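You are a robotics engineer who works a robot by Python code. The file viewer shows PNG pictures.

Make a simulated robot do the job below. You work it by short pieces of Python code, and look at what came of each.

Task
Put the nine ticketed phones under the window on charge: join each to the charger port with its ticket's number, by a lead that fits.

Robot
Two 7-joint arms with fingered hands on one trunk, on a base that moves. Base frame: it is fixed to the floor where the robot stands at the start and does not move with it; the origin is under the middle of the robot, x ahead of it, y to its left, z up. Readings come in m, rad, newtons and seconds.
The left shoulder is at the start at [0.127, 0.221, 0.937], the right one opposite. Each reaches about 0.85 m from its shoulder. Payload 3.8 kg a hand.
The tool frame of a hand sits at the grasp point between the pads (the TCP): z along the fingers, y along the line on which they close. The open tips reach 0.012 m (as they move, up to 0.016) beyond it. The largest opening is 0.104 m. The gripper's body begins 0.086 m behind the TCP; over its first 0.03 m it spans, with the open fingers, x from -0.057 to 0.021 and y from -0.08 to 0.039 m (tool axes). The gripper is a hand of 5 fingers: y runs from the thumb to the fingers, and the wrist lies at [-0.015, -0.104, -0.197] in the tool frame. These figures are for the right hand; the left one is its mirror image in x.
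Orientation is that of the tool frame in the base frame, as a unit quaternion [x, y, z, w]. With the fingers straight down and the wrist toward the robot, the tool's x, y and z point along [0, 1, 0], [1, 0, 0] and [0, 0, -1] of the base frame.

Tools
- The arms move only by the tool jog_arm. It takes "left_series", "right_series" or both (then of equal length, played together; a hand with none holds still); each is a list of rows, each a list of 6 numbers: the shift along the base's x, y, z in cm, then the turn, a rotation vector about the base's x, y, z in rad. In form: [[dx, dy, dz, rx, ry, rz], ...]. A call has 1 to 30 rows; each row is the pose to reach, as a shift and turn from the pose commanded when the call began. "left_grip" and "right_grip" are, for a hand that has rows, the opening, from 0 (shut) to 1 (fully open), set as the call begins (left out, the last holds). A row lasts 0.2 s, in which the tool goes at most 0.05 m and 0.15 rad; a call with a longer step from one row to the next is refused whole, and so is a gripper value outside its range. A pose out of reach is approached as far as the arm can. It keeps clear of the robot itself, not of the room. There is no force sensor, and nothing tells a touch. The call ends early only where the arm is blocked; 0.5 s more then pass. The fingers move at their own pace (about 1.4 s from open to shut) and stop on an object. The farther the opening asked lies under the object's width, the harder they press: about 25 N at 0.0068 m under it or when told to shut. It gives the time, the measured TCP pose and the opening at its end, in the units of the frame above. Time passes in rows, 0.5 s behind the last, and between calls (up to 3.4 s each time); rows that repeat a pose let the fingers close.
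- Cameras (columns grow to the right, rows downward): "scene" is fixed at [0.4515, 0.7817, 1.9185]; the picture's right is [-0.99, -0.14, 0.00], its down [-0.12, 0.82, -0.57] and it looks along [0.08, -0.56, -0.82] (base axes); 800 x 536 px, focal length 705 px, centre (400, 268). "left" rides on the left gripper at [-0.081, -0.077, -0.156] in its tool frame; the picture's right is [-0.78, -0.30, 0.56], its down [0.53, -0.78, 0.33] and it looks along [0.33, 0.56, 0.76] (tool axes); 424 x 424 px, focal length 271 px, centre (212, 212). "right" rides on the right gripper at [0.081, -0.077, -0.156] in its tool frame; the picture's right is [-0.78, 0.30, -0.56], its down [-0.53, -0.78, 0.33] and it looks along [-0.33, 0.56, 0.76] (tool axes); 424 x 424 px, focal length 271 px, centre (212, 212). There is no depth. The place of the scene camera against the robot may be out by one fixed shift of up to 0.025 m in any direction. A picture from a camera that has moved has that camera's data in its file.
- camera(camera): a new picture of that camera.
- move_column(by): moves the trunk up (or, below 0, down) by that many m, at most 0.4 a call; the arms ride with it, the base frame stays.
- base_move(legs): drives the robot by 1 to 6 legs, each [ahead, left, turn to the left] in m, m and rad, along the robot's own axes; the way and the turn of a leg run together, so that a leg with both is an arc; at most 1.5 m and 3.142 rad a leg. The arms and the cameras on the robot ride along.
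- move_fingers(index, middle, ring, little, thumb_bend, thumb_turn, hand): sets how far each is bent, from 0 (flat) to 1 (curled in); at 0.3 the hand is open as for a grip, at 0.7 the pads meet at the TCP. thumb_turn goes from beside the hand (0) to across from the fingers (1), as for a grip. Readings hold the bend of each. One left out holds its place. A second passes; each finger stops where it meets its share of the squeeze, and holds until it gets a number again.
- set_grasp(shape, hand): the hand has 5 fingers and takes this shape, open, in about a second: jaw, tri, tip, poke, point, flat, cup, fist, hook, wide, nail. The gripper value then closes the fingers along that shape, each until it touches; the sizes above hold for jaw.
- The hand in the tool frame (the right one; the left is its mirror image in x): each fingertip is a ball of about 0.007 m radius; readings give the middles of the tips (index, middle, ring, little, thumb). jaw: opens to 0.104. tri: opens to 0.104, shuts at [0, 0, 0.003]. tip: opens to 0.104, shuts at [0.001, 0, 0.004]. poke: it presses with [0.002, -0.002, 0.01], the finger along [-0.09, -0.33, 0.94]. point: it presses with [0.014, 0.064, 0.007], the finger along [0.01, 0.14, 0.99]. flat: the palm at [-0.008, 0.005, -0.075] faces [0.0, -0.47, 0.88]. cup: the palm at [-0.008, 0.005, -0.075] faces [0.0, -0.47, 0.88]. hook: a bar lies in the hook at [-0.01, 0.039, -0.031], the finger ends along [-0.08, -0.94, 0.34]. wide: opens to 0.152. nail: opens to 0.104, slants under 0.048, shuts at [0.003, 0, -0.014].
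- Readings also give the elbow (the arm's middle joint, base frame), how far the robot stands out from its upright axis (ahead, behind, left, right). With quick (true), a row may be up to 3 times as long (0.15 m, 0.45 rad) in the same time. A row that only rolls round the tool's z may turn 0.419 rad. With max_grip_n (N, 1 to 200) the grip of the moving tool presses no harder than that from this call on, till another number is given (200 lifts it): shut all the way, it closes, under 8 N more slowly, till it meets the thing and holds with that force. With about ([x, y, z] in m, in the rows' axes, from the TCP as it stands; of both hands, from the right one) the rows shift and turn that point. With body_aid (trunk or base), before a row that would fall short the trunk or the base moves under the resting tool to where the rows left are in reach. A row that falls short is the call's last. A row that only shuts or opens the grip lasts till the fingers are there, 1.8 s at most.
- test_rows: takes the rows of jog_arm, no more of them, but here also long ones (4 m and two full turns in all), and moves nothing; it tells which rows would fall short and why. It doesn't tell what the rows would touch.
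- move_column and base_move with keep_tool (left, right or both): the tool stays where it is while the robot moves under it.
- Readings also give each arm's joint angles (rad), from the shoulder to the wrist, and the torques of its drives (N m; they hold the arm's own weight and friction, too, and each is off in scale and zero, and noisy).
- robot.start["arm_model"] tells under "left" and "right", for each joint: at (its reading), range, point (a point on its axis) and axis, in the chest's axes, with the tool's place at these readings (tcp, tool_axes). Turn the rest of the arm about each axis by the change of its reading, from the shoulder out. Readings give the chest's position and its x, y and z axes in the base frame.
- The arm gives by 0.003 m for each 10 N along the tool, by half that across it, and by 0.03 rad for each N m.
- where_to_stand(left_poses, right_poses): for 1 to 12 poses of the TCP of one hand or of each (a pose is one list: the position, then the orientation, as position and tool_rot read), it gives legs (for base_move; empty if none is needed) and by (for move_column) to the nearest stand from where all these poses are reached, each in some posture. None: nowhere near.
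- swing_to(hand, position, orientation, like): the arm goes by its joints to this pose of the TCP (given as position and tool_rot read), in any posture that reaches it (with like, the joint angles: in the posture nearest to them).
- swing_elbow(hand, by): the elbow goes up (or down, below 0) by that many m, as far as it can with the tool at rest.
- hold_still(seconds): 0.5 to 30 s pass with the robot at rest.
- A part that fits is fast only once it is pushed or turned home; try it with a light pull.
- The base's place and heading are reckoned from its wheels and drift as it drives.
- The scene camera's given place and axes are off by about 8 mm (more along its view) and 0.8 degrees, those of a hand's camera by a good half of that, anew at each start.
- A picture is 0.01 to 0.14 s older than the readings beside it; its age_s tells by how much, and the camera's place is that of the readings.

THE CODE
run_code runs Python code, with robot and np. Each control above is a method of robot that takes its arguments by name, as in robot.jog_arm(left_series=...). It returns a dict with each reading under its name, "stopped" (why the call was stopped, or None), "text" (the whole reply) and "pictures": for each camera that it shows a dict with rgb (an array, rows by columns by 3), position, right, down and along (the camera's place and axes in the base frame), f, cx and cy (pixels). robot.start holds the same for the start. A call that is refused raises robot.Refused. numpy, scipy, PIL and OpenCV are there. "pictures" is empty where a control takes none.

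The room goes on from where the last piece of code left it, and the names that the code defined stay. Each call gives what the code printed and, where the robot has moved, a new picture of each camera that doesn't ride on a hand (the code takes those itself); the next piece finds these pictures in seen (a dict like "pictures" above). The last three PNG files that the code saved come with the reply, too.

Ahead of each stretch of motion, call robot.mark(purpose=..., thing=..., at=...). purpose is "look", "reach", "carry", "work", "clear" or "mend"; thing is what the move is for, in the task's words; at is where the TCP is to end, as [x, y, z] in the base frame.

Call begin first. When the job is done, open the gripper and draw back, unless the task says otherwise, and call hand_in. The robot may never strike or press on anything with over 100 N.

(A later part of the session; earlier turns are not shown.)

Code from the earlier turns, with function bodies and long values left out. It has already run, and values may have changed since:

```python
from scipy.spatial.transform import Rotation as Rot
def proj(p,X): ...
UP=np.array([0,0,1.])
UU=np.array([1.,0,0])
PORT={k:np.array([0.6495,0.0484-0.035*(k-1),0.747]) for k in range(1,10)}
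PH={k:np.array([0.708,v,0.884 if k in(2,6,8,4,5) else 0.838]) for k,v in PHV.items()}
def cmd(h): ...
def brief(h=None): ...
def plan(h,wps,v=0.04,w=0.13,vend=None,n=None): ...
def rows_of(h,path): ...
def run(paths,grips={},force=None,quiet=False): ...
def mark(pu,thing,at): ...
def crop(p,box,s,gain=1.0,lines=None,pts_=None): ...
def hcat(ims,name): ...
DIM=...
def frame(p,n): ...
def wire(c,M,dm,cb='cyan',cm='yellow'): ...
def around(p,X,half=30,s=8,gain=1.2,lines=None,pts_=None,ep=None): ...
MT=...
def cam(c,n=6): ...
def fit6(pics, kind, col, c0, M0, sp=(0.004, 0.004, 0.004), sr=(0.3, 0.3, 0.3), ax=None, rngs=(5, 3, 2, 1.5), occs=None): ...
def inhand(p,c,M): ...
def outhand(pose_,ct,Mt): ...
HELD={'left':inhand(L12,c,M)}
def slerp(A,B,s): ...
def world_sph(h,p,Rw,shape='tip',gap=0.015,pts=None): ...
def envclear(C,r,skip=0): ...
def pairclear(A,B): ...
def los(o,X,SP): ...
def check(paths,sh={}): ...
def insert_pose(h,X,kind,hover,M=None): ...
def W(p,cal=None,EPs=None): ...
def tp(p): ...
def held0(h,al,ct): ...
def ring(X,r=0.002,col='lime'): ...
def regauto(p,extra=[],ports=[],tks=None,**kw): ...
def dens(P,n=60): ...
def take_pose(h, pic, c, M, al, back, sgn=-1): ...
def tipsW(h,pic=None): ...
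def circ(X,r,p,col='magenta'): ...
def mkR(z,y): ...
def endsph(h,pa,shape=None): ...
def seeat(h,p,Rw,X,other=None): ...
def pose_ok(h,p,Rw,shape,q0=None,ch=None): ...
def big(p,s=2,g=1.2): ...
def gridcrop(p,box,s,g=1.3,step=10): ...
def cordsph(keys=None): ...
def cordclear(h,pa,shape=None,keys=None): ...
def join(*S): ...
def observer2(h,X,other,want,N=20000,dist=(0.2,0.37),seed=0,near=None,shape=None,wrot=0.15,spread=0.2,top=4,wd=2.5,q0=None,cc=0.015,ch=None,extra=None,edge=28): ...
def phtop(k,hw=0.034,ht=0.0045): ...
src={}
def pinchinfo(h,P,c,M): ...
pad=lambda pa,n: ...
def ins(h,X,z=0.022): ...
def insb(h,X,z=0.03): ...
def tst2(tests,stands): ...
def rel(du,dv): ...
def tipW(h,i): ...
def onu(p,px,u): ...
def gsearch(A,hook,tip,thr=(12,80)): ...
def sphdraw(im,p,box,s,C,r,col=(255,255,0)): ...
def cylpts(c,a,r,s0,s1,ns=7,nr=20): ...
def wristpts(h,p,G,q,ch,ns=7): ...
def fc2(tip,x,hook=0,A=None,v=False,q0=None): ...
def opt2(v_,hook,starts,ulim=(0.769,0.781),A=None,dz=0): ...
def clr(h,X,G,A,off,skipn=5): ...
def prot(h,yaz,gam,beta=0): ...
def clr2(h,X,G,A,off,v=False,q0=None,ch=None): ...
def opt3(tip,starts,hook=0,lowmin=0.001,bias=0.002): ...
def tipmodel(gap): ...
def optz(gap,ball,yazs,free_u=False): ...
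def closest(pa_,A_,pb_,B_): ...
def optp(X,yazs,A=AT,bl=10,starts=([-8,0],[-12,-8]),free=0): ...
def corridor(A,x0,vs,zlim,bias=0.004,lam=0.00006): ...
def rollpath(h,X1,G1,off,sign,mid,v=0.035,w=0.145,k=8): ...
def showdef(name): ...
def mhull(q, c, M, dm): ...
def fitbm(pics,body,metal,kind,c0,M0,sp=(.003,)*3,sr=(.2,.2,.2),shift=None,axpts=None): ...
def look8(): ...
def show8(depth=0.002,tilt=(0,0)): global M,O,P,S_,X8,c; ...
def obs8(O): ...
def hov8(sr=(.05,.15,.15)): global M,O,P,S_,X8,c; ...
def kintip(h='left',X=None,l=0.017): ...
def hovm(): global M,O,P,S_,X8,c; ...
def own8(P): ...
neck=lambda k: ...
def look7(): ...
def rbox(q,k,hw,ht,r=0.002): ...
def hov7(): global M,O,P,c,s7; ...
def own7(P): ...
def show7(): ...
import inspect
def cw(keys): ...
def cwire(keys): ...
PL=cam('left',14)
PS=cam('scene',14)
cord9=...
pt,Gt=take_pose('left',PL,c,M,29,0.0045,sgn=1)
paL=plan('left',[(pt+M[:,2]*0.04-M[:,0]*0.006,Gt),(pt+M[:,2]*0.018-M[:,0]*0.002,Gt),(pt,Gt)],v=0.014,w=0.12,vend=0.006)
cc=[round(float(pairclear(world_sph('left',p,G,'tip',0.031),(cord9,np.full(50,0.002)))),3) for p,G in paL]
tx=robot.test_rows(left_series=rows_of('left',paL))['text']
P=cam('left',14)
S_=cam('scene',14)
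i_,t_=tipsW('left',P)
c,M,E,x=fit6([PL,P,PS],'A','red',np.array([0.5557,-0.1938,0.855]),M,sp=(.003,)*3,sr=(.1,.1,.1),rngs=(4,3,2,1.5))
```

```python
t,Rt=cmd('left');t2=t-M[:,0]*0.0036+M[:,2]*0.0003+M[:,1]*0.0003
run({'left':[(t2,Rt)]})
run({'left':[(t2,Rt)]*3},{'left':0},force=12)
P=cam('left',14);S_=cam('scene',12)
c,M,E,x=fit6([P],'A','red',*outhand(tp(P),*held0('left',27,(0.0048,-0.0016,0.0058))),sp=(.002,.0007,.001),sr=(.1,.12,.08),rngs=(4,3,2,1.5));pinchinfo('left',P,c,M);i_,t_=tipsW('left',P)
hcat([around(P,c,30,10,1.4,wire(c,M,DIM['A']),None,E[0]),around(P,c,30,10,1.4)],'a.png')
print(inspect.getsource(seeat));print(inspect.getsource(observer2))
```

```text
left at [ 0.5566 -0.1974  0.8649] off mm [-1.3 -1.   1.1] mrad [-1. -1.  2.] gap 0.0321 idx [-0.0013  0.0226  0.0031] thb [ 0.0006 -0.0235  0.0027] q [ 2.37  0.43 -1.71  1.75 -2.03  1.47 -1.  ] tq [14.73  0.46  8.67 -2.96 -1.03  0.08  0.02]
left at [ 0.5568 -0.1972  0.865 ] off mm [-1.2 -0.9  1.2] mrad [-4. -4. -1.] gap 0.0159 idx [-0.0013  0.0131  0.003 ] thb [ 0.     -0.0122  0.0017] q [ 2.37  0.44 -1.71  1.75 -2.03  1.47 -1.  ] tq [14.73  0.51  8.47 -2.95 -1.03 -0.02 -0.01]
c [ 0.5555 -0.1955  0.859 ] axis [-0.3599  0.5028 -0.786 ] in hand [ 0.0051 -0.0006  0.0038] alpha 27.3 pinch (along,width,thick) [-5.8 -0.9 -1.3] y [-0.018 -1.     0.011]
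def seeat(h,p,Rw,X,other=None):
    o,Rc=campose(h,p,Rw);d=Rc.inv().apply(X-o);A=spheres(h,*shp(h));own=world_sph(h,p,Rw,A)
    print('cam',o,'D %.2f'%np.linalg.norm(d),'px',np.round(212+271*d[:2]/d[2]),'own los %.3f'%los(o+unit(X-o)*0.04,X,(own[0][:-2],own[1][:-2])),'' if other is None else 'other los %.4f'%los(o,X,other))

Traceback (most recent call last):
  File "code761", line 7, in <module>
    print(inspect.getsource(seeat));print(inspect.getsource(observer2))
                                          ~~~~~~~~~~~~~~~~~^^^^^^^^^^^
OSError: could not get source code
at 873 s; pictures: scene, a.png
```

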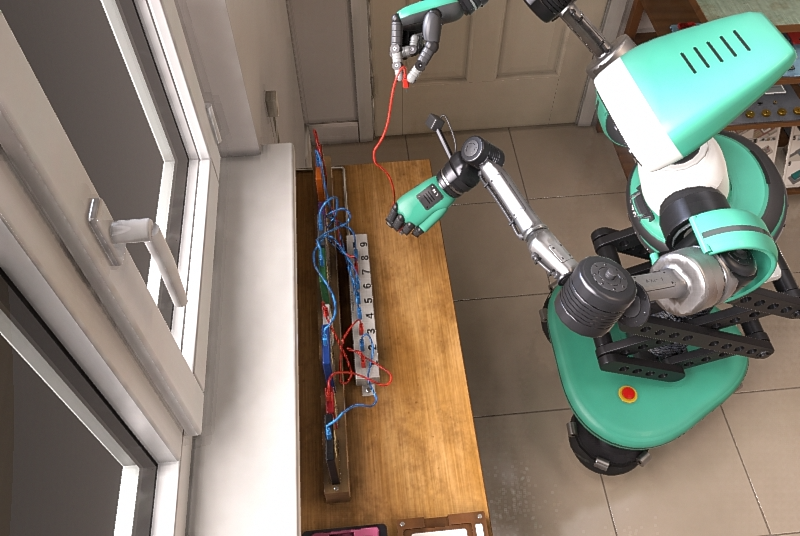

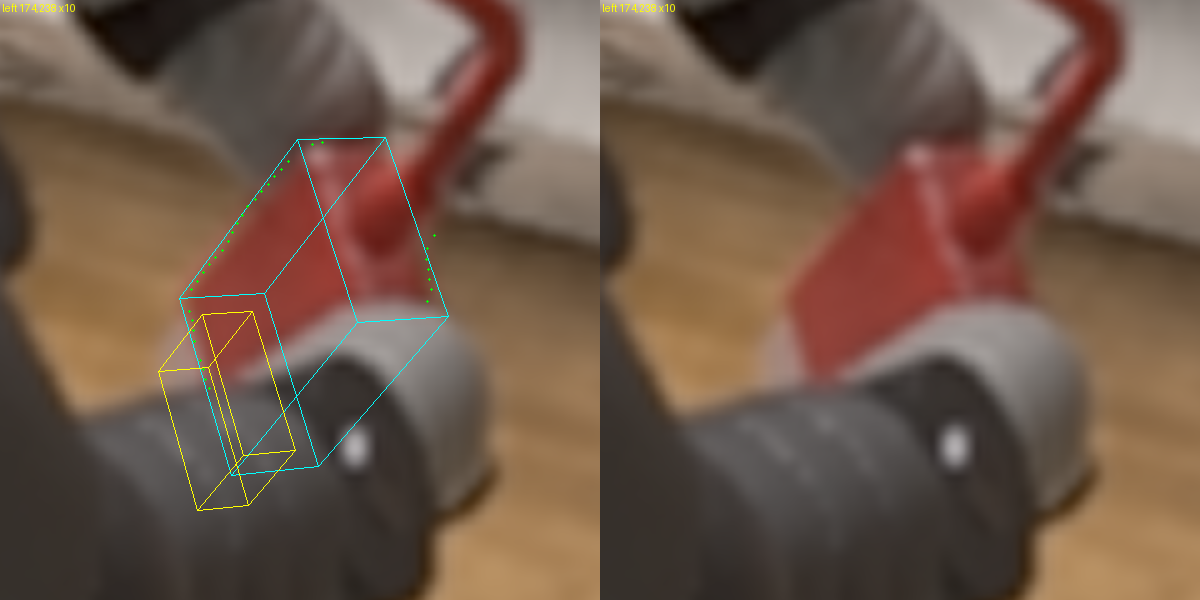

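```python
HELD['left']=inhand(P,c,M)
for k in sorted(src):
    s=src[k]
    for nm in('def observer','observer2=','def los','def campose','def phtop','def ring','def endsph'):
        if nm in s and k<740:
            i=s.index(nm);print('---',k,nm);print(s[i:i+(1700 if 'observer' in nm else 420)])
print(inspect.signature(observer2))
```

```text
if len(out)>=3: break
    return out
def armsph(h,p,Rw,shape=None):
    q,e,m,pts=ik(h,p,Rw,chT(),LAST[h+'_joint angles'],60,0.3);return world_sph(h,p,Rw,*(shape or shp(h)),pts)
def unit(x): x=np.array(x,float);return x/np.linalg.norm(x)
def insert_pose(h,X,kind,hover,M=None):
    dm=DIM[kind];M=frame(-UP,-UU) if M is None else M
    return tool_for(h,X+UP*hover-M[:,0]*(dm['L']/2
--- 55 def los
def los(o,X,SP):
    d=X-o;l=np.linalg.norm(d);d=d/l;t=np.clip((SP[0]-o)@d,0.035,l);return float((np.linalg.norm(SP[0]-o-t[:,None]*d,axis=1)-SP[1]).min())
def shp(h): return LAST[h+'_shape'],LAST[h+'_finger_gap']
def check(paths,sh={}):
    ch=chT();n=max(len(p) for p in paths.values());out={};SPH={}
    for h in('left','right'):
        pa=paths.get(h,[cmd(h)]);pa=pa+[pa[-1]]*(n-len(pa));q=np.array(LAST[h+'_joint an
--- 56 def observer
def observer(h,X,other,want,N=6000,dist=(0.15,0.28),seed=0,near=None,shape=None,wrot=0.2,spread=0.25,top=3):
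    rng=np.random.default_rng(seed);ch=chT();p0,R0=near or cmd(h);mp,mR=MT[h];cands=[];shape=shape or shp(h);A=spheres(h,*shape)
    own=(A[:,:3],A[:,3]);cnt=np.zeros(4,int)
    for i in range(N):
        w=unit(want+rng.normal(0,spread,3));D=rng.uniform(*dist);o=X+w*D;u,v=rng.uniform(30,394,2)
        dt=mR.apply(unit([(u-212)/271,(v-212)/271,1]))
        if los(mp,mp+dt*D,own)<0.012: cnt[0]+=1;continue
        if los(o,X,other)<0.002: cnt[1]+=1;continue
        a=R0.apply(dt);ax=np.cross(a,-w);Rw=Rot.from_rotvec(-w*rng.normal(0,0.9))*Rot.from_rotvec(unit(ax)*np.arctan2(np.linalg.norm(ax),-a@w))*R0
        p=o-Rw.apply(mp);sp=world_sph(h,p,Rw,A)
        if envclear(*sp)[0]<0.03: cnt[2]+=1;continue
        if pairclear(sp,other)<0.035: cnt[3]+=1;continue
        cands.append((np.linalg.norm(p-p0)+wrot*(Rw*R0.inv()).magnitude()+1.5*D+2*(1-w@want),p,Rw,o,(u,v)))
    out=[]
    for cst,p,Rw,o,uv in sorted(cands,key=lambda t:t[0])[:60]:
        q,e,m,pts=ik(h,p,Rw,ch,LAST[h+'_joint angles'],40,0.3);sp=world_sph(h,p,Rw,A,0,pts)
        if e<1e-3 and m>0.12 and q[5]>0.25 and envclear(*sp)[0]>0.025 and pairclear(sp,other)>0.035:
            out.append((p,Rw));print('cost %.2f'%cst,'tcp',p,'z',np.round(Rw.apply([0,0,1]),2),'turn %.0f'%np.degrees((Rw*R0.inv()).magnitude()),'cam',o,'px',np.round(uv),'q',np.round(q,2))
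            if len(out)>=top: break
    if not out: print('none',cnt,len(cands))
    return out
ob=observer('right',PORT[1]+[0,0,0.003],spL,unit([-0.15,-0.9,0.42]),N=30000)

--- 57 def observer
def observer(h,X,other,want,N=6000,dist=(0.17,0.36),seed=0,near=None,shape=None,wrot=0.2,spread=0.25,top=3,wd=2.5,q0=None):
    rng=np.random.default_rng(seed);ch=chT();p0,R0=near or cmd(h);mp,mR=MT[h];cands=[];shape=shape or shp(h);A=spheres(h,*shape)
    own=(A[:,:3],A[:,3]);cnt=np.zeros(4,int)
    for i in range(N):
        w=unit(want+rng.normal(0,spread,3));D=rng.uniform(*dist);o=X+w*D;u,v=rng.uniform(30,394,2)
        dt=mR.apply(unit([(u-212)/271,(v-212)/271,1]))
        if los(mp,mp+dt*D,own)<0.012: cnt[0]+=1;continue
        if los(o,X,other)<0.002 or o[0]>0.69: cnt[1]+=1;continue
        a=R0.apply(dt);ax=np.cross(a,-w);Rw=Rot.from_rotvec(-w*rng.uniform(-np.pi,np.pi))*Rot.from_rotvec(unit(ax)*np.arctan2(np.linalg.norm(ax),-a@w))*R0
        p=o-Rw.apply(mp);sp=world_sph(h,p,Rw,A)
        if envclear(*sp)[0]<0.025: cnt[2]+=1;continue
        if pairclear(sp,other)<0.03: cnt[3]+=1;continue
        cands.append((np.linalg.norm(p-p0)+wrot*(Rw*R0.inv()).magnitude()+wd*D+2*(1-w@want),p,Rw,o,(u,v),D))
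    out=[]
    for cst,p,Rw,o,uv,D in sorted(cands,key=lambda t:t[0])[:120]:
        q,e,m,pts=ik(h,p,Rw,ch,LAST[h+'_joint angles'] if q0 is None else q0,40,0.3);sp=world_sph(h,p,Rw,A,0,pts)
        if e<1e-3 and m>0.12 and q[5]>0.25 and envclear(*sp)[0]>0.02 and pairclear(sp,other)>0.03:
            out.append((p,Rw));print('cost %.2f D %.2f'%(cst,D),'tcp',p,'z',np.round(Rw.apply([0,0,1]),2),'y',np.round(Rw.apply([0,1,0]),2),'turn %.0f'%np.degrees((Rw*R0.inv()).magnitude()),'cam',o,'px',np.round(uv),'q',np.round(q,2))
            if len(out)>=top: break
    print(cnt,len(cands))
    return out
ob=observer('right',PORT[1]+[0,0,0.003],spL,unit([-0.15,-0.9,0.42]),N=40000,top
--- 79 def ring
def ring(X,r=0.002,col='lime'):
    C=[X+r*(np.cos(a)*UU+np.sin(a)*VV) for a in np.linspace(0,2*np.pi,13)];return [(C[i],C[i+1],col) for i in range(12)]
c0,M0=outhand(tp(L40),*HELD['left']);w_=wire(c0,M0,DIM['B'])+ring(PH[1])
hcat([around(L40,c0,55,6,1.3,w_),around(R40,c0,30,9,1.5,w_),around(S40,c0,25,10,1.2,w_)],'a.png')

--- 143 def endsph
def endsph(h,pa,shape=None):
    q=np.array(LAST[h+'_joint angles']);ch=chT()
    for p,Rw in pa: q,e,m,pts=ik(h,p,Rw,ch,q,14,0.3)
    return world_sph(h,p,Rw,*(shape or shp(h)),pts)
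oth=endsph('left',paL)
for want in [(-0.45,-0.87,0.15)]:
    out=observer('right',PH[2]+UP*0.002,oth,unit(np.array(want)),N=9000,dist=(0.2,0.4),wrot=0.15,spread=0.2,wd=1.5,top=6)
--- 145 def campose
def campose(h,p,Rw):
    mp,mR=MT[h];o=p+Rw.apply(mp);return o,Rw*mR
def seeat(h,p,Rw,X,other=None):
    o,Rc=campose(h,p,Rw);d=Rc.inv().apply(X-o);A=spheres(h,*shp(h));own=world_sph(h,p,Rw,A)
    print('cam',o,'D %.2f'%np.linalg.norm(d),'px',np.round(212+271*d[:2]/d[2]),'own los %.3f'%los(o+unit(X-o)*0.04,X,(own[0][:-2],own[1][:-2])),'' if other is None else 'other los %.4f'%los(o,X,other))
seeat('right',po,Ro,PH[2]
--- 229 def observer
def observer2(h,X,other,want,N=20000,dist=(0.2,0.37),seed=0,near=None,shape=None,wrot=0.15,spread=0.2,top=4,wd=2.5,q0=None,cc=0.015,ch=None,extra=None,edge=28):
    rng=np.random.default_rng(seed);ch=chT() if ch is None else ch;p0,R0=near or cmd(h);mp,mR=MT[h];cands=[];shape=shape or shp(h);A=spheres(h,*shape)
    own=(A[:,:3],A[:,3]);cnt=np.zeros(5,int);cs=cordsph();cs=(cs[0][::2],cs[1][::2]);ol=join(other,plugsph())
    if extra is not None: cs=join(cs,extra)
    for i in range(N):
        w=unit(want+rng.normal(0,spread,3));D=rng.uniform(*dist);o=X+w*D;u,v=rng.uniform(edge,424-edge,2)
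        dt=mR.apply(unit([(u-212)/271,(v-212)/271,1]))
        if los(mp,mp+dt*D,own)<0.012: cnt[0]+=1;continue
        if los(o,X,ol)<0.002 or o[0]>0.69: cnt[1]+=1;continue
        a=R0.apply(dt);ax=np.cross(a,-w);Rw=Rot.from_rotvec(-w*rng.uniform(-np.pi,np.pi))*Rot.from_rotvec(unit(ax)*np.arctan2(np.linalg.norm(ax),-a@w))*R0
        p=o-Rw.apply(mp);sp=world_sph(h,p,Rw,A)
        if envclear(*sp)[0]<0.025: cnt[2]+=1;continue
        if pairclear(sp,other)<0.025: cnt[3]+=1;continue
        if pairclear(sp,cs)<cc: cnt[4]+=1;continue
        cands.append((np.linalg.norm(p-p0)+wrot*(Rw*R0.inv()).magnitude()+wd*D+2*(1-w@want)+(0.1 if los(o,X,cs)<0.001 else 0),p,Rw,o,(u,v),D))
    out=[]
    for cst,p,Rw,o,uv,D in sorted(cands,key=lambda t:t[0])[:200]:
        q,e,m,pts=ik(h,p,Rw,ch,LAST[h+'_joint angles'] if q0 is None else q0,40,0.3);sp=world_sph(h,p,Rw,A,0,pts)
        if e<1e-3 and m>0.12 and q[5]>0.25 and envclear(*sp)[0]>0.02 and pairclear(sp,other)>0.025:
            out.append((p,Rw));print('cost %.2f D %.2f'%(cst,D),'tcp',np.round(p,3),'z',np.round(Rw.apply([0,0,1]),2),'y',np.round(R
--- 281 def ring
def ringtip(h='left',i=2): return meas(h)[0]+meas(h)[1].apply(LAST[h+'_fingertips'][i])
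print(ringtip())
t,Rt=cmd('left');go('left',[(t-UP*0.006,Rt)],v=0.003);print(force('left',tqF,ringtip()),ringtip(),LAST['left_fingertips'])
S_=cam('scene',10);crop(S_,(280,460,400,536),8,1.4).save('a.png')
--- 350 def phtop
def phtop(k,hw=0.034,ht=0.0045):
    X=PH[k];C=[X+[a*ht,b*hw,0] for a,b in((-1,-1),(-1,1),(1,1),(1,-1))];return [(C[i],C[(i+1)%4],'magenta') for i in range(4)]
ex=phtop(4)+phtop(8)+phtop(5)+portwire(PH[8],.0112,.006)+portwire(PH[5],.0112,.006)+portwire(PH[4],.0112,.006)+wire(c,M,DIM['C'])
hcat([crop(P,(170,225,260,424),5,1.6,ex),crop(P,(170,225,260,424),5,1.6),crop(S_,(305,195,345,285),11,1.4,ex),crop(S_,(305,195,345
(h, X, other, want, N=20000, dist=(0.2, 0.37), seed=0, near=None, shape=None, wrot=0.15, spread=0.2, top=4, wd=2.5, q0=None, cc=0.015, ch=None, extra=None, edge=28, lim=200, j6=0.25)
at 873 s; pictures: none, as the robot has not moved
```

```python
X=PH[9]
for yaw in(3,8,13):
    Md=Rot.from_euler('z',yaw,degrees=True).as_matrix()@frame(-UP,-UU)
    for hv in(0.004,-0.0145):
        pI,RI=insert_pose('right',X,'B',hv,Md);q,e,m,sp=pose_ok('right',pI,RI,('tip',0.008 if hv>0 else 0.018))
        print(yaw,hv,np.round(pI,3),'e%.3f m%.2f'%(e,m),np.round(q,2),envclear(*sp),' '.join('c%d %.3f'%(k,pairclear(sp,cordsph([k]))) for k in(4,5,7,8)))
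Md9=Rot.from_euler('z',8,degrees=True).as_matrix()@frame(-UP,-UU)
ph,Gh=insert_pose('right',X,'B',0.006,Md9);t,Rt=cmd('right');print(Gh.as_matrix().T.round(2))
paR=plan('right',[((0.55,-0.28,1.10),slerp(Rt,Gh,0.4)),((0.585,-0.29,0.97),slerp(Rt,Gh,0.9)),(ph+np.array([-0.04,-0.008,0.022]),Gh),(ph,Gh)],v=0.024,vend=0.006)
oth=endsph('right',paR);oth2=join(oth,world_sph('right',*insert_pose('right',X,'B',-0.014,Md9),'tip',0.008))
cs=cordsph([4,8])
for az in(35,40,45,50,55,60,65):
    print(az,[ '%d: %.4f/%.4f'%(el,los(X+0.4*np.array([-np.cos(np.radians(el))*np.cos(np.radians(az)),np.cos(np.radians(el))*np.sin(np.radians(az)),np.sin(np.radians(el))]),X,cs),los(X+0.4*np.array([-np.cos(np.radians(el))*np.cos(np.radians(az)),np.cos(np.radians(el))*np.sin(np.radians(az)),np.sin(np.radians(el))]),X,oth)) for el in(5,10,15,20,25,30)])
```

```text
3 0.004 [ 0.701 -0.259  0.876] e0.000 m0.49 [ 2.31  0.17 -1.96  1.29 -2.37  1.48 -0.07] (0.0109, 1, 'ph5') c4 0.010 c5 0.013 c7 0.041 c8 0.009
3 -0.0145 [ 0.701 -0.259  0.858] e0.000 m0.48 [ 2.28  0.16 -1.97  1.29 -2.39  1.47 -0.04] (0.0059, 1, 'ph5') c4 0.012 c5 0.006 c7 0.027 c8 0.003
8 0.004 [ 0.701 -0.259  0.876] e0.000 m0.44 [ 2.3   0.24 -1.94  1.36 -2.42  1.42 -0.1 ] (0.0095, 1, 'ph5') c4 0.015 c5 0.009 c7 0.041 c8 0.013
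8 -0.0145 [ 0.701 -0.259  0.858] e0.000 m0.42 [ 2.28  0.23 -1.96  1.37 -2.44  1.41 -0.07] (0.0046, 1, 'ph5') c4 0.015 c5 0.004 c7 0.026 c8 0.002
13 0.004 [ 0.701 -0.259  0.876] e0.000 m0.40 [ 2.29  0.31 -1.91  1.43 -2.47  1.35 -0.15] (0.0084, 2, 'ph5') c4 0.020 c5 0.005 c7 0.041 c8 0.016
13 -0.0145 [ 0.701 -0.259  0.858] e0.000 m0.37 [ 2.27  0.3  -1.93  1.43 -2.49  1.34 -0.11] (0.0039, 2, 'ph5') c4 0.018 c5 0.000 c7 0.026 c8 0.002
[[ 0.45  0.07  0.89]
 [ 0.23 -0.97 -0.03]
 [ 0.86  0.22 -0.45]]
35 ['5: 0.0006/0.0285', '10: -0.0007/0.0275', '15: -0.0003/0.0263', '20: -0.0005/0.0248', '25: 0.0006/0.0188', '30: 0.0026/0.0124']
40 ['5: 0.0004/0.0284', '10: -0.0012/0.0274', '15: -0.0006/0.0262', '20: 0.0011/0.0247', '25: 0.0022/0.0222', '30: 0.0036/0.0164']
45 ['5: 0.0012/0.0284', '10: -0.0007/0.0274', '15: 0.0006/0.0261', '20: 0.0018/0.0246', '25: 0.0032/0.0228', '30: 0.0048/0.0209']
50 ['5: 0.0026/0.0284', '10: -0.0001/0.0274', '15: 0.0020/0.0261', '20: 0.0029/0.0246', '25: 0.0041/0.0228', '30: 0.0054/0.0208']
55 ['5: 0.0037/0.0284', '10: 0.0025/0.0274', '15: -0.0004/0.0261', '20: 0.0043/0.0246', '25: 0.0036/0.0228', '30: 0.0017/0.0208']
60 ['5: 0.0050/0.0284', '10: 0.0045/0.0274', '15: -0.0012/0.0261', '20: 0.0017/0.0246', '25: -0.0003/0.0228', '30: -0.0008/0.0208']
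65 ['5: 0.0030/0.0284', '10: 0.0011/0.0274', '15: 0.0005/0.0262', '20: -0.0017/0.0246', '25: 0.0006/0.0229', '30: 0.0025/0.0209']
at 873 s; pictures: none, as the robot has not moved
```

```python
want=np.array([-np.cos(np.radians(23))*np.cos(np.radians(50)),np.cos(np.radians(23))*np.sin(np.radians(50)),np.sin(np.radians(23))])
pN,GN=insert_pose('left',PORT[9],'A',0.008);pN=np.array([0.56,-0.10,0.83])
ob=observer2('left',X+UP*0.003,oth2,want,shape=('tip',0.013),N=40000,dist=(0.25,0.40),spread=0.03,cc=0.025,wrot=0.2,near=(pN,slerp(cmd('left')[1],GN,0.6)),top=10,wd=1.2,edge=45)
for p_,R_ in ob: print(np.round(p_,3),'D hands %.2f'%np.linalg.norm(p_-ph),'plug axis',np.round(outhand((p_,R_),*HELD['left'])[1][:,0],2))
```

```text
cost 0.60 D 0.30 tcp [ 0.59  -0.131  0.793] z [ 0.21 -0.86 -0.47] y [ 0.91  0.35 -0.23] turn 53 cam [ 0.517 -0.054  0.954] px [370. 171.] q [ 1.85  0.97 -1.5   1.86 -2.15  0.59 -1.12] cordlos 0.005
cost 0.60 D 0.33 tcp [ 0.596 -0.107  0.816] z [ 0.46 -0.84 -0.3 ] y [ 0.73  0.54 -0.42] turn 48 cam [ 0.51  -0.019  0.964] px [369. 266.] q [ 1.81  1.02 -1.45  1.97 -2.43  0.74 -0.49] cordlos 0.005
cost 0.61 D 0.35 tcp [ 0.571 -0.093  0.824] z [ 0.67 -0.68 -0.28] y [ 0.45  0.68 -0.58] turn 47 cam [ 0.48  -0.016  0.975] px [372. 327.] q [ 1.94  1.   -1.53  2.12 -2.46  1.09 -0.02] cordlos 0.005
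cost 0.62 D 0.35 tcp [ 0.578 -0.091  0.821] z [ 0.45 -0.84 -0.29] y [ 0.73  0.54 -0.42] turn 48 cam [ 0.492 -0.003  0.969] px [371. 262.] q [ 1.81  1.1  -1.44  2.05 -2.41  0.73 -0.5 ] cordlos 0.005
cost 0.62 D 0.30 tcp [ 0.583 -0.152  0.8  ] z [ 0.25 -0.91 -0.34] y [ 0.86  0.37 -0.34] turn 55 cam [ 0.512 -0.055  0.951] px [350. 182.] q [ 1.78  0.95 -1.45  1.9  -2.28  0.59 -0.84] cordlos 0.005
cost 0.62 D 0.33 tcp [ 0.592 -0.104  0.807] z [ 0.65 -0.71 -0.29] y [ 0.36  0.61 -0.71] turn 54 cam [ 0.518 -0.012  0.959] px [373. 345.] q [ 1.92  0.93 -1.51  1.99 -2.3   1.02 -0.04] cordlos 0.006
cost 0.63 D 0.35 tcp [ 0.598 -0.089  0.838] z [ 0.56 -0.8  -0.23] y [ 0.74  0.6  -0.3 ] turn 45 cam [ 0.485 -0.012  0.972] px [345. 293.] q [ 1.75  1.05 -1.4   2.04 -2.71  0.77 -0.33] cordlos 0.005
cost 0.63 D 0.34 tcp [ 0.594 -0.109  0.823] z [ 0.67 -0.71 -0.22] y [ 0.44  0.61 -0.66] turn 53 cam [ 0.506 -0.016  0.967] px [345. 326.] q [ 1.91  0.94 -1.51  2.02 -2.43  1.    0.01] cordlos 0.005
cost 0.63 D 0.36 tcp [ 0.596 -0.074  0.82 ] z [ 0.56 -0.78 -0.28] y [ 0.73  0.62 -0.3 ] turn 43 cam [ 0.486 -0.002  0.961] px [378. 299.] q [ 1.75  1.09 -1.42  2.04 -2.68  0.76 -0.37] cordlos 0.005
cost 0.63 D 0.28 tcp [ 0.589 -0.167  0.801] z [ 0.53 -0.81 -0.24] y [ 0.42  0.5  -0.76] turn 59 cam [ 0.534 -0.053  0.947] px [376. 272.] q [ 1.88  0.82 -1.49  1.91 -2.22  0.92 -0.12] cordlos 0.005
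[14524 19569  1267  2452   613] 1575
[ 0.59  -0.131  0.793] D hands 0.19 plug axis [-0.24 -0.06 -0.97]
[ 0.596 -0.107  0.816] D hands 0.20 plug axis [-0.26 -0.37 -0.89]
[ 0.571 -0.093  0.824] D hands 0.22 plug axis [-0.23 -0.56 -0.8 ]
[ 0.578 -0.091  0.821] D hands 0.22 plug axis [-0.26 -0.38 -0.89]
[ 0.583 -0.152  0.8  ] D hands 0.18 plug axis [-0.29 -0.24 -0.93]
[ 0.592 -0.104  0.807] D hands 0.20 plug axis [-0.31 -0.65 -0.69]
[ 0.598 -0.089  0.838] D hands 0.20 plug axis [-0.09 -0.37 -0.92]
[ 0.594 -0.109  0.823] D hands 0.19 plug axis [-0.24 -0.65 -0.72]
[ 0.596 -0.074  0.82 ] D hands 0.22 plug axis [-0.12 -0.34 -0.93]
[ 0.589 -0.167  0.801] D hands 0.16 plug axis [-0.42 -0.65 -0.63]
at 873 s; pictures: none, as the robot has not moved
```

```python
Ro=mkR([0.53,-0.80,-0.29],[0.75,0.60,-0.30]);po=X+want*0.40-Ro.apply(MT['left'][0]);seeat('left',po,Ro,X+UP*0.003,oth2);print(po)
t,Rt=cmd('right');p0,R0=cmd('left');ppre=ph+np.array([-0.032,-0.008,0.018])
paR=plan('right',[((0.555,-0.28,1.10),slerp(Rt,Gh,0.4)),((0.60,-0.295,0.97),slerp(Rt,Gh,0.9)),(ppre,Gh)],v=0.022,vend=0.007)
paL=plan('left',[((0.555,-0.12,0.86),slerp(R0,Ro,0.6)),((0.565,-0.06,0.86),Ro),(po,Ro)],v=0.012,w=0.09,vend=0.006)
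check({'left':paL,'right':paR},{'right':('tip',0.008),'left':('tip',0.013)});cordclear('right',paR,('tip',0.008));cordclear('left',paL,('tip',0.013))
n=max(len(paL),len(paR));D_=[float(round(np.linalg.norm(a[0]-b[0]),2)) for a,b in zip(pad(paL,n),pad(paR,n))];tx=robot.test_rows(left_series=rows_of('left',pad(paL,n)),right_series=rows_of('right',pad(paR,n)))['text'];print(tx[:40],D_,len(paL),len(paR))
```

```text
cam [0.4691 0.0265 0.9967] D 0.40 px [360. 296.] own los 0.060 other los 0.0018
[ 0.5757 -0.0477  0.8543]
left n 19 err 0.0000 margin 0.34 |j6| 0.74 body ((0.0891, 7, 'charger'), 14) fingers ((0.0969, 0, 'charger'), 14) q [ 1.73  1.21 -1.3   2.12 -2.48  0.75 -0.55]
right n 19 err 0.0000 margin 0.32 |j6| 1.29 body ((0.042, 6, 'ph5'), 18) fingers ((0.0277, 0, 'ph5'), 18) q [ 2.33  0.33 -1.88  1.54 -2.43  1.51 -0.1 ]
between (0.1002, 2)
cords right (0.0261, 18, 1, [0.696, -0.308, 0.897])
cords left (0.0593, 14, 1, [0.652, -0.013, 0.828])
every row is in reach
left fingertips at [0.33, 0.31, 0.31, 0.3, 0.29, 0.28, 0.27, 0.27, 0.26, 0.26, 0.26, 0.26, 0.26, 0.26, 0.26, 0.25, 0.25, 0.24, 0.24] 15 19
at 873 s; pictures: scene
```

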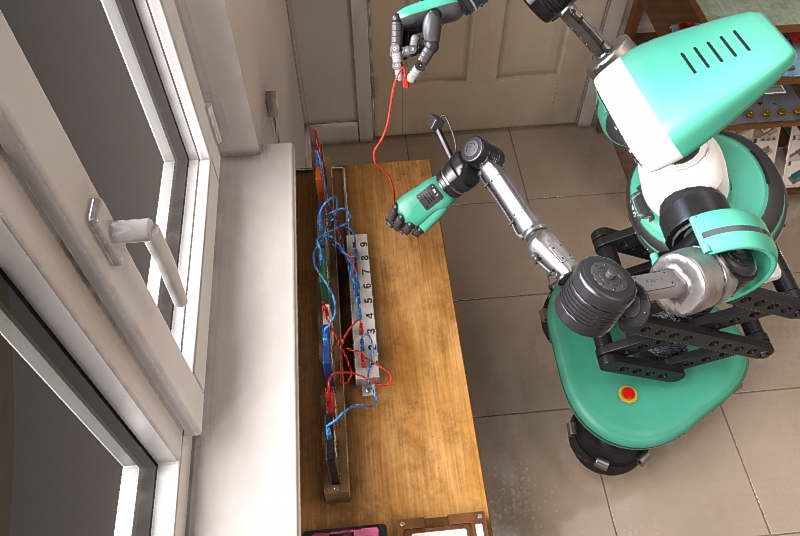

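```python
ppre=ph+np.array([-0.06,-0.014,0.024])
paR=plan('right',[((0.555,-0.28,1.10),slerp(Rt,Gh,0.4)),((0.59,-0.295,0.97),slerp(Rt,Gh,0.9)),(ppre,Gh)],v=0.022,vend=0.008)
check({'left':paL,'right':paR},{'right':('tip',0.008),'left':('tip',0.013)})
mark('carry','round plug of the lead for phone 9 to phone 9',ph);run({'left':paL,'right':paR})
PL=cam('left',8);PR=cam('right',8);PS=cam('scene',8);hcat([big(PL,2,1.4),big(PR,2,1.4)],'a.png');hcat([crop(PS,(300,120,470,330),5,1.3)],'b.png')
```

```text
left n 18 err 0.0000 margin 0.34 |j6| 0.74 body ((0.0891, 7, 'charger'), 14) fingers ((0.0969, 0, 'charger'), 14) q [ 1.75  1.21 -1.32  2.12 -2.48  0.75 -0.55]
right n 18 err 0.0000 margin 0.32 |j6| 1.29 body ((0.07, 6, 'ph5'), 17) fingers ((0.0498, 0, 'ph5'), 17) q [ 2.36  0.39 -1.86  1.67 -2.42  1.58 -0.08]
between (0.1008, 2)
left at [ 0.5765 -0.048   0.8557] off mm [ 0.7 -0.3  1.4] mrad [-0. -4.  5.] gap 0.0147 idx [-0.0013  0.0131  0.003 ] thb [-0.0011 -0.0117  0.0028] q [ 2.08  1.22 -1.66  2.12 -2.49  0.69 -0.43] tq [11.02 -0.11  8.89 -0.53 -0.79 -0.52 -0.05]
right at [ 0.6419 -0.2713  0.9012] off mm [ 0.8  1.7 -0.9] mrad [-3.  3.  2.] gap 0.0038 idx [0.0008 0.0065 0.0044] thb [ 0.0003 -0.0122  0.0027] q [ 2.36  0.39 -1.84  1.66 -2.42  1.59 -0.1 ] tq [14.34 -0.42  7.32 -1.11 -0.87  0.21 -0.04]
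at 877 s; pictures: scene, a.png, b.png
```

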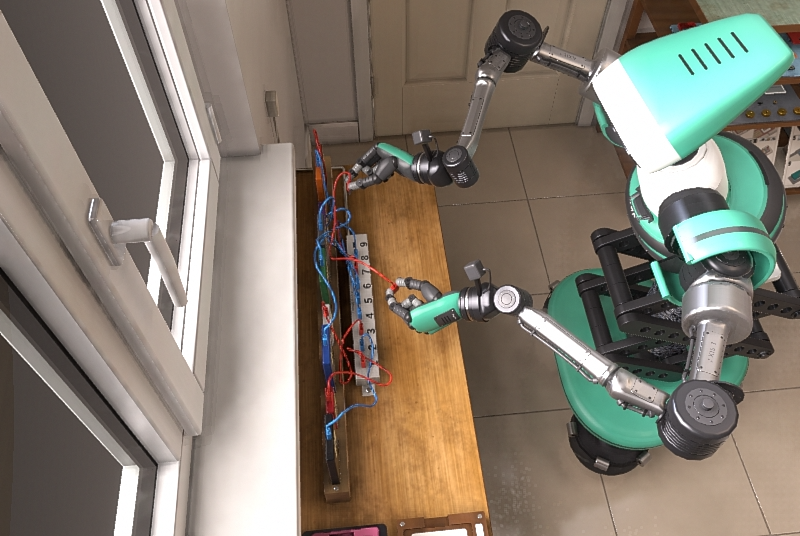

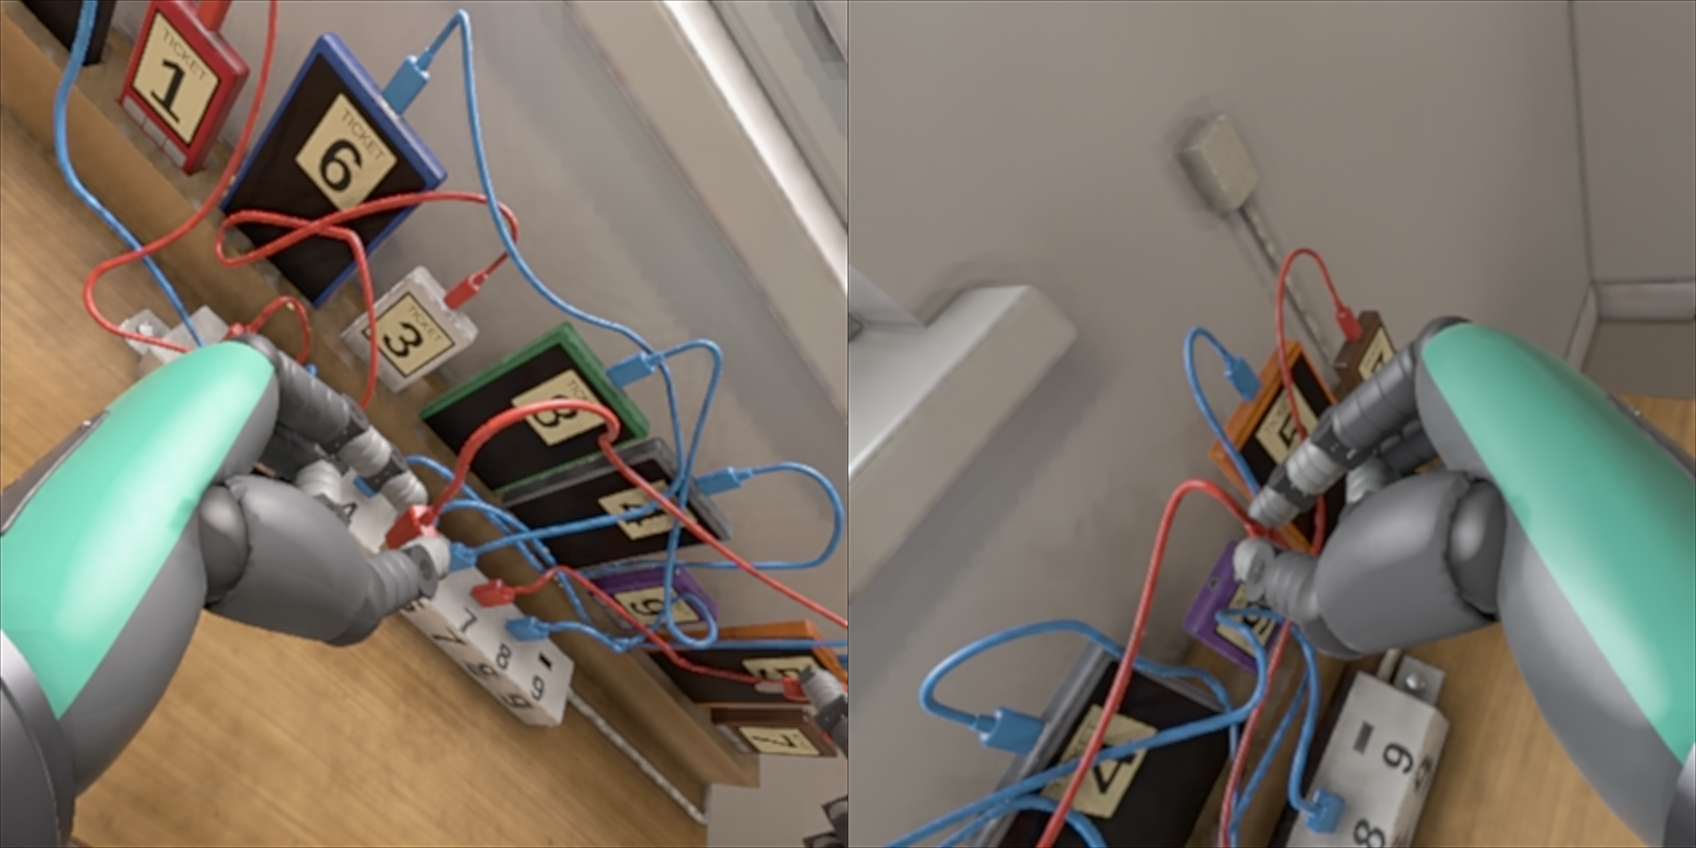

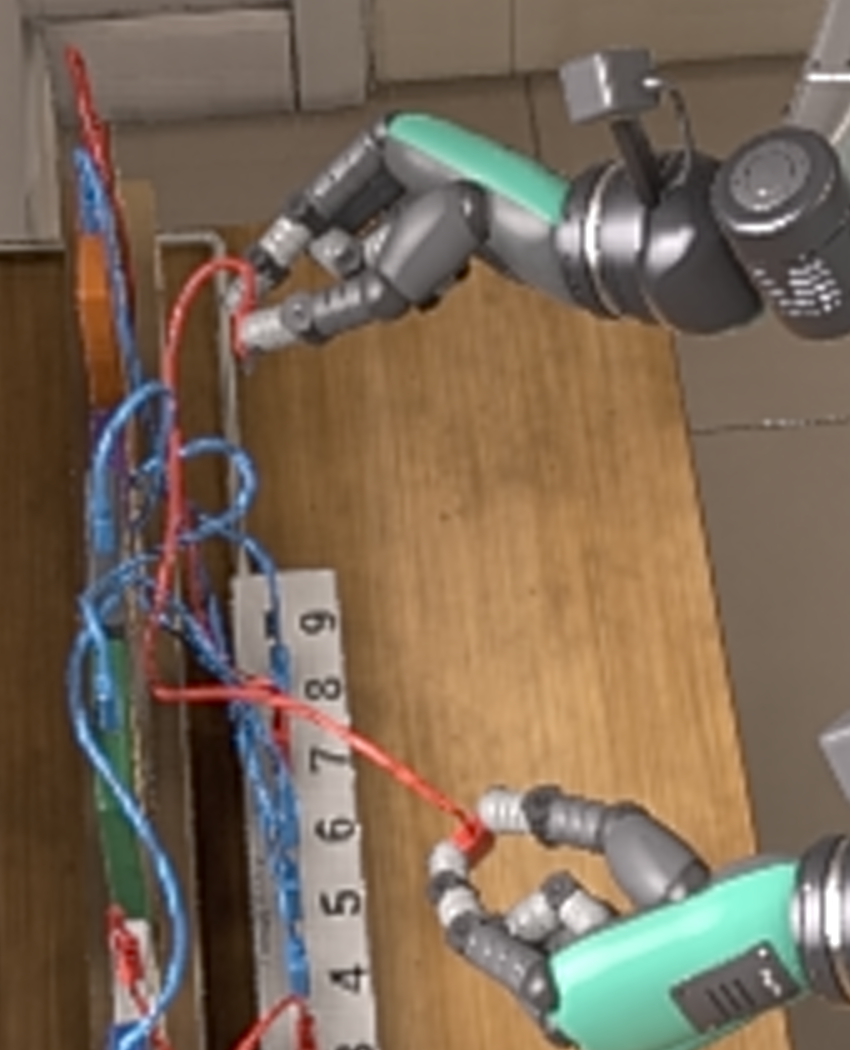

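```python
PL=cam('left',30);PR=cam('right',16);PS=cam('scene',16)
regauto(PL,ports=[9],tks=[8,3,6,1,7]);print(W(PL)['position'],proj(W(PL),PH[9]),proj(W(PR),PH[9]))
c0,M0=outhand(tp(PR),*HELD['right']);ex=wire(c0,M0,DIM['B'])+ring(PH[9])+phtop(9,0.023,0.0065)
hcat([gridcrop(PL,(325,275,375,325),16,1.6,5),crop(PL,(325,275,375,325),16,1.6,ex)],'a.png')
hcat([gridcrop(PR,(162,250,222,325),11,1.7,5),crop(PR,(162,250,222,325),11,1.7,ex)],'b.png')
hcat([gridcrop(PL,(370,322,424,362),16,1.6,5),crop(PL,(370,322,424,362),16,1.6,ex)],'c.png')
```

```text
tickets [8, 3, 6, 1]
reg left [-0.4  0.2 -0.  -0.1 -0.8  0.5] res px [-0.1 -0.   0.   0.5 -0.1 -0.7  0.1  0.  -0.1  0.1]
[0.467  0.025  1.0063] [349.5355 295.1089] [182.806 290.44 ]
at 877 s; pictures: a.png, b.png, c.png
```

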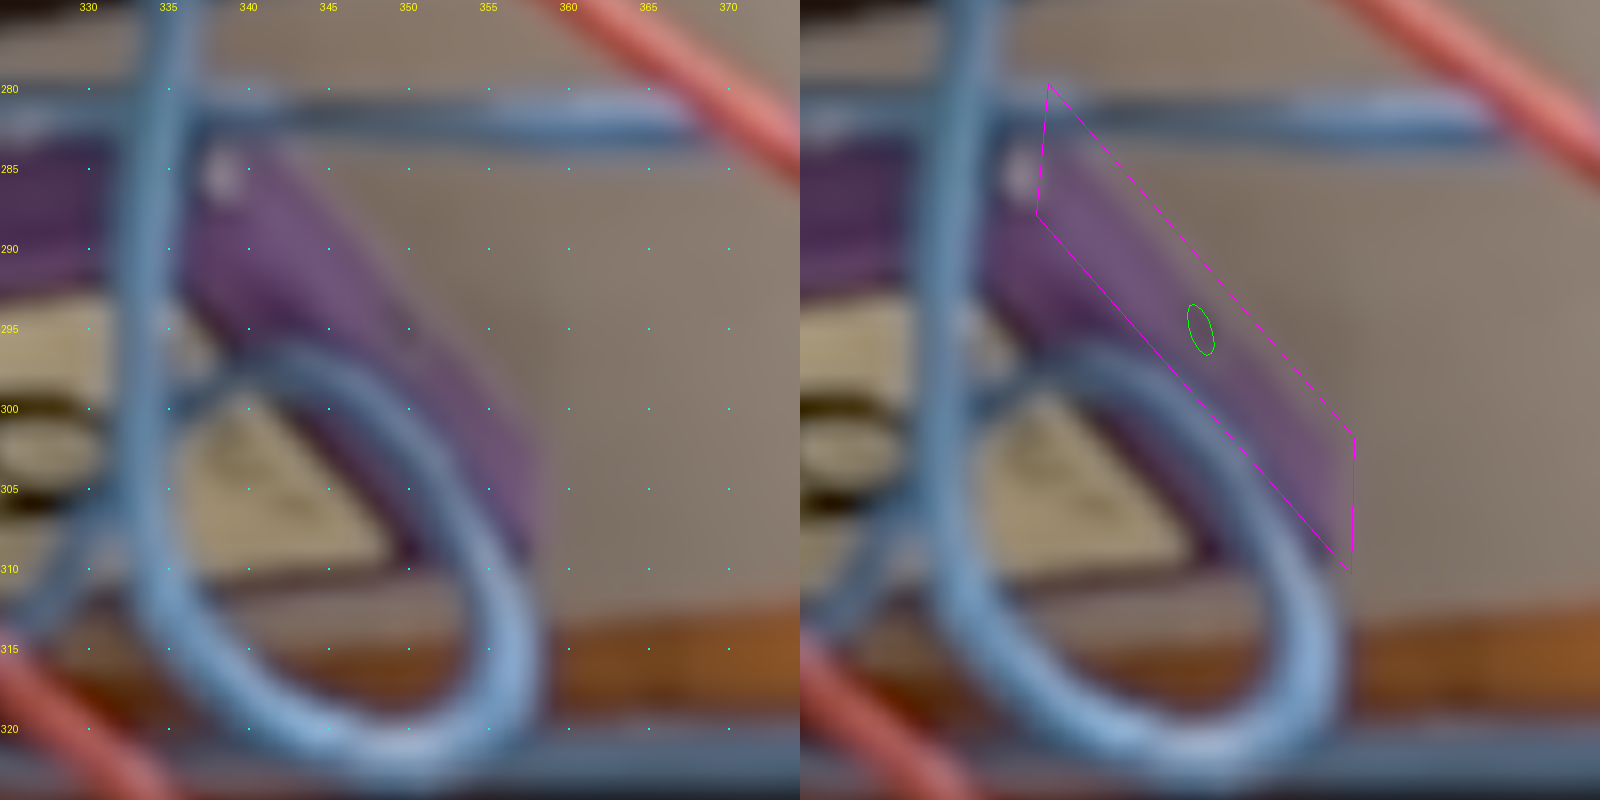

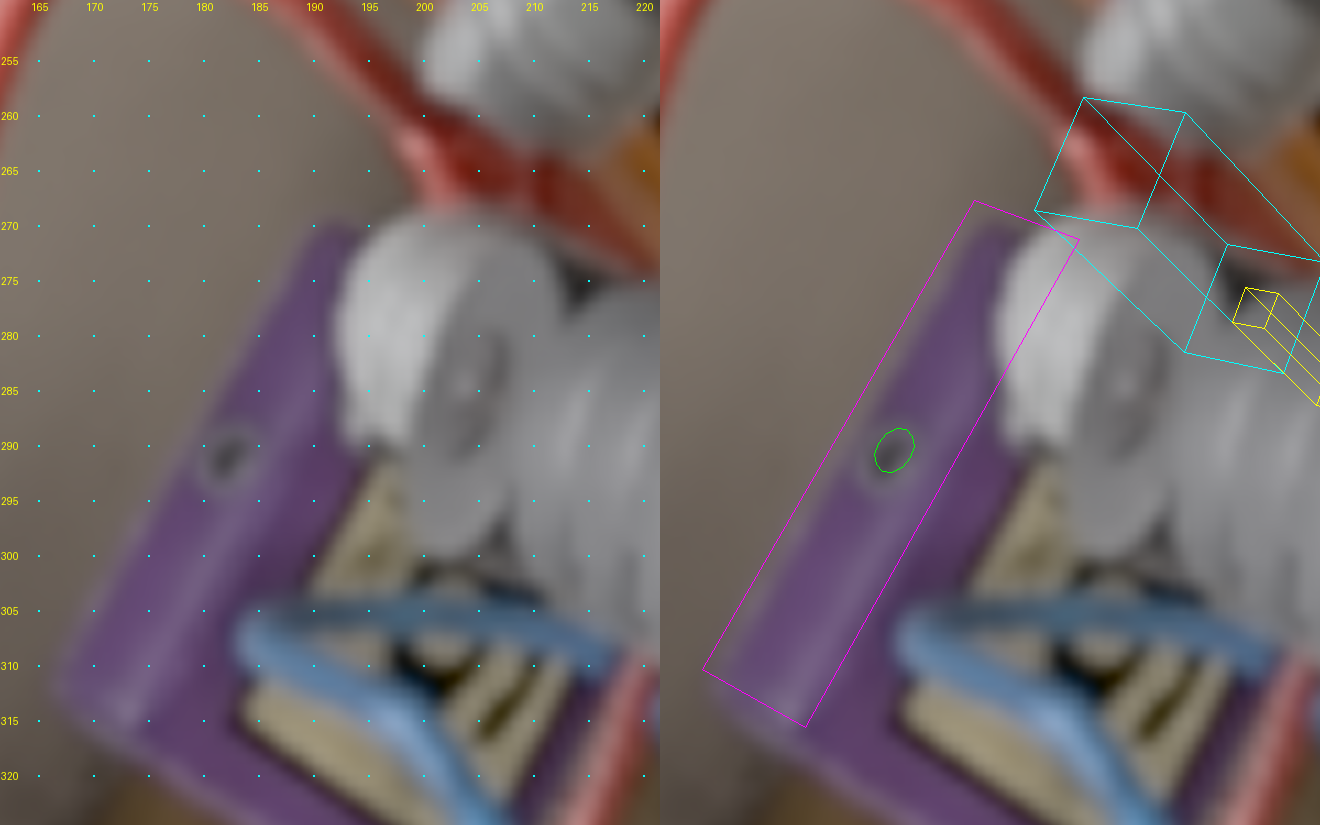

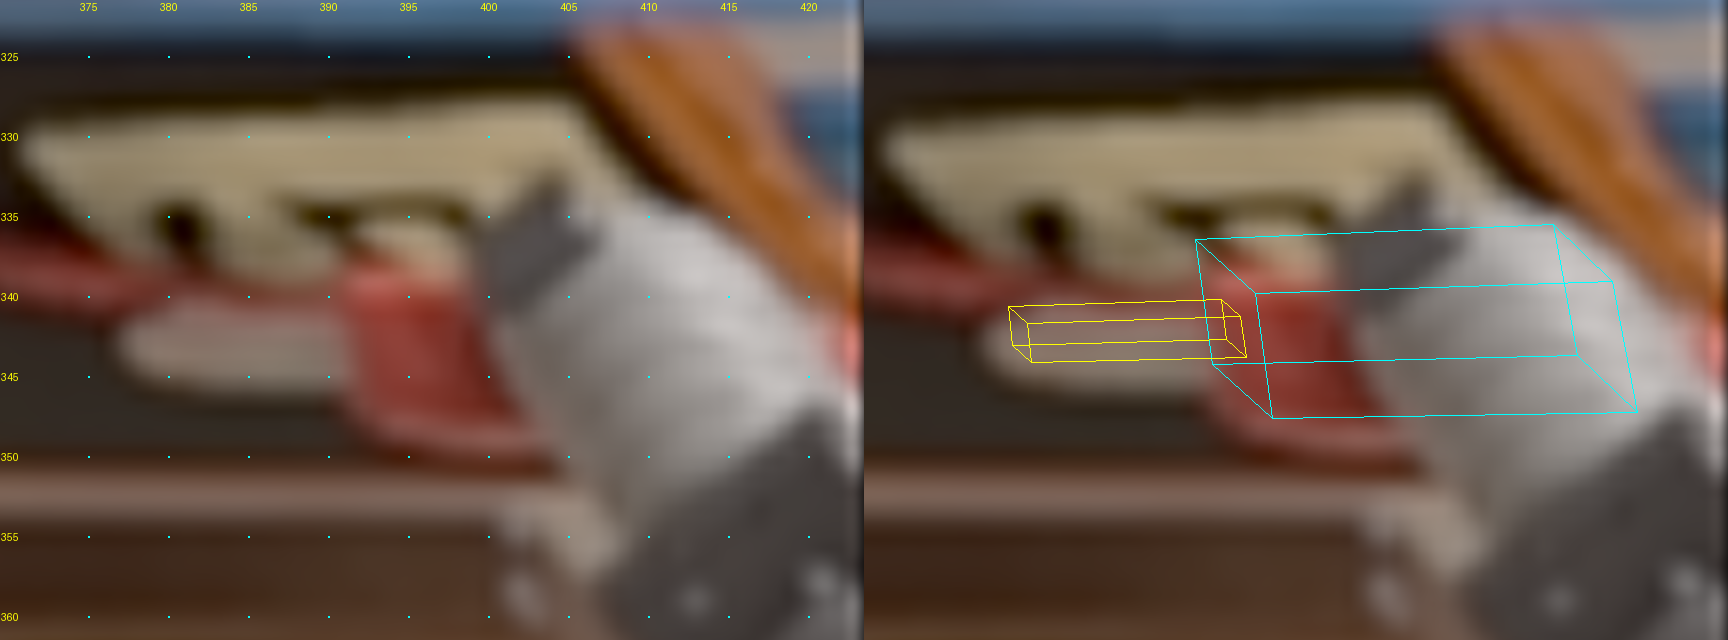

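```python
PR['cx']+=-0.5;PR['cy']+=0.7
hcat([gridcrop(PS,(338,172,362,200),24,1.3,2),crop(PS,(338,172,362,200),24,1.3,ex+circ(tipsW('right',PR)[0],.007,PS)+circ(tipsW('right',PR)[1],.007,PS))],'b.png')
bL=[(390.8,340),(391,344),(392,347.3),(395,349.3),(400,350.1),(403,350.2),(393,337.7),(397,338.2)];mL=[(377.2,343),(381,345.4),(386,345.8),(381,340.9),(386,340.7),(389,345.8)]
bR=[(197.7,263.5),(198.6,266.3),(213,264.3),(216,267.5),(219,271)]
c,M=fitbm([PL,PR],[bL,bR],[mL,[]],'B',c0,M0,sp=(.002,.001,.002),sr=(.2,.1,.06),shift=[0.2,0.5],axpts=[[],[(196,257.5),(191,252.5)]]);pinchinfo('right',PR,c,M)
ex2=wire(c,M,DIM['B'])
hcat([crop(PL,(370,322,424,362),12,1.6,ex2),crop(PR,(185,245,235,295),10,1.7,ex2),crop(PS,(338,172,362,200),18,1.3,ex2)],'a.png')
```

```text
rms 1.66 shifts [-0.2  0.2 -1.1 -0.6]
c [ 0.6468 -0.2675  0.8922] axis [ 0.0209 -0.0005 -0.9998] in hand [-0.0062 -0.0019  0.0074] alpha 28.3 pinch (along,width,thick) [-7.7 -0.6  0.3] y [ 0.037  0.971 -0.236]
at 877 s; pictures: b.png, a.png
```

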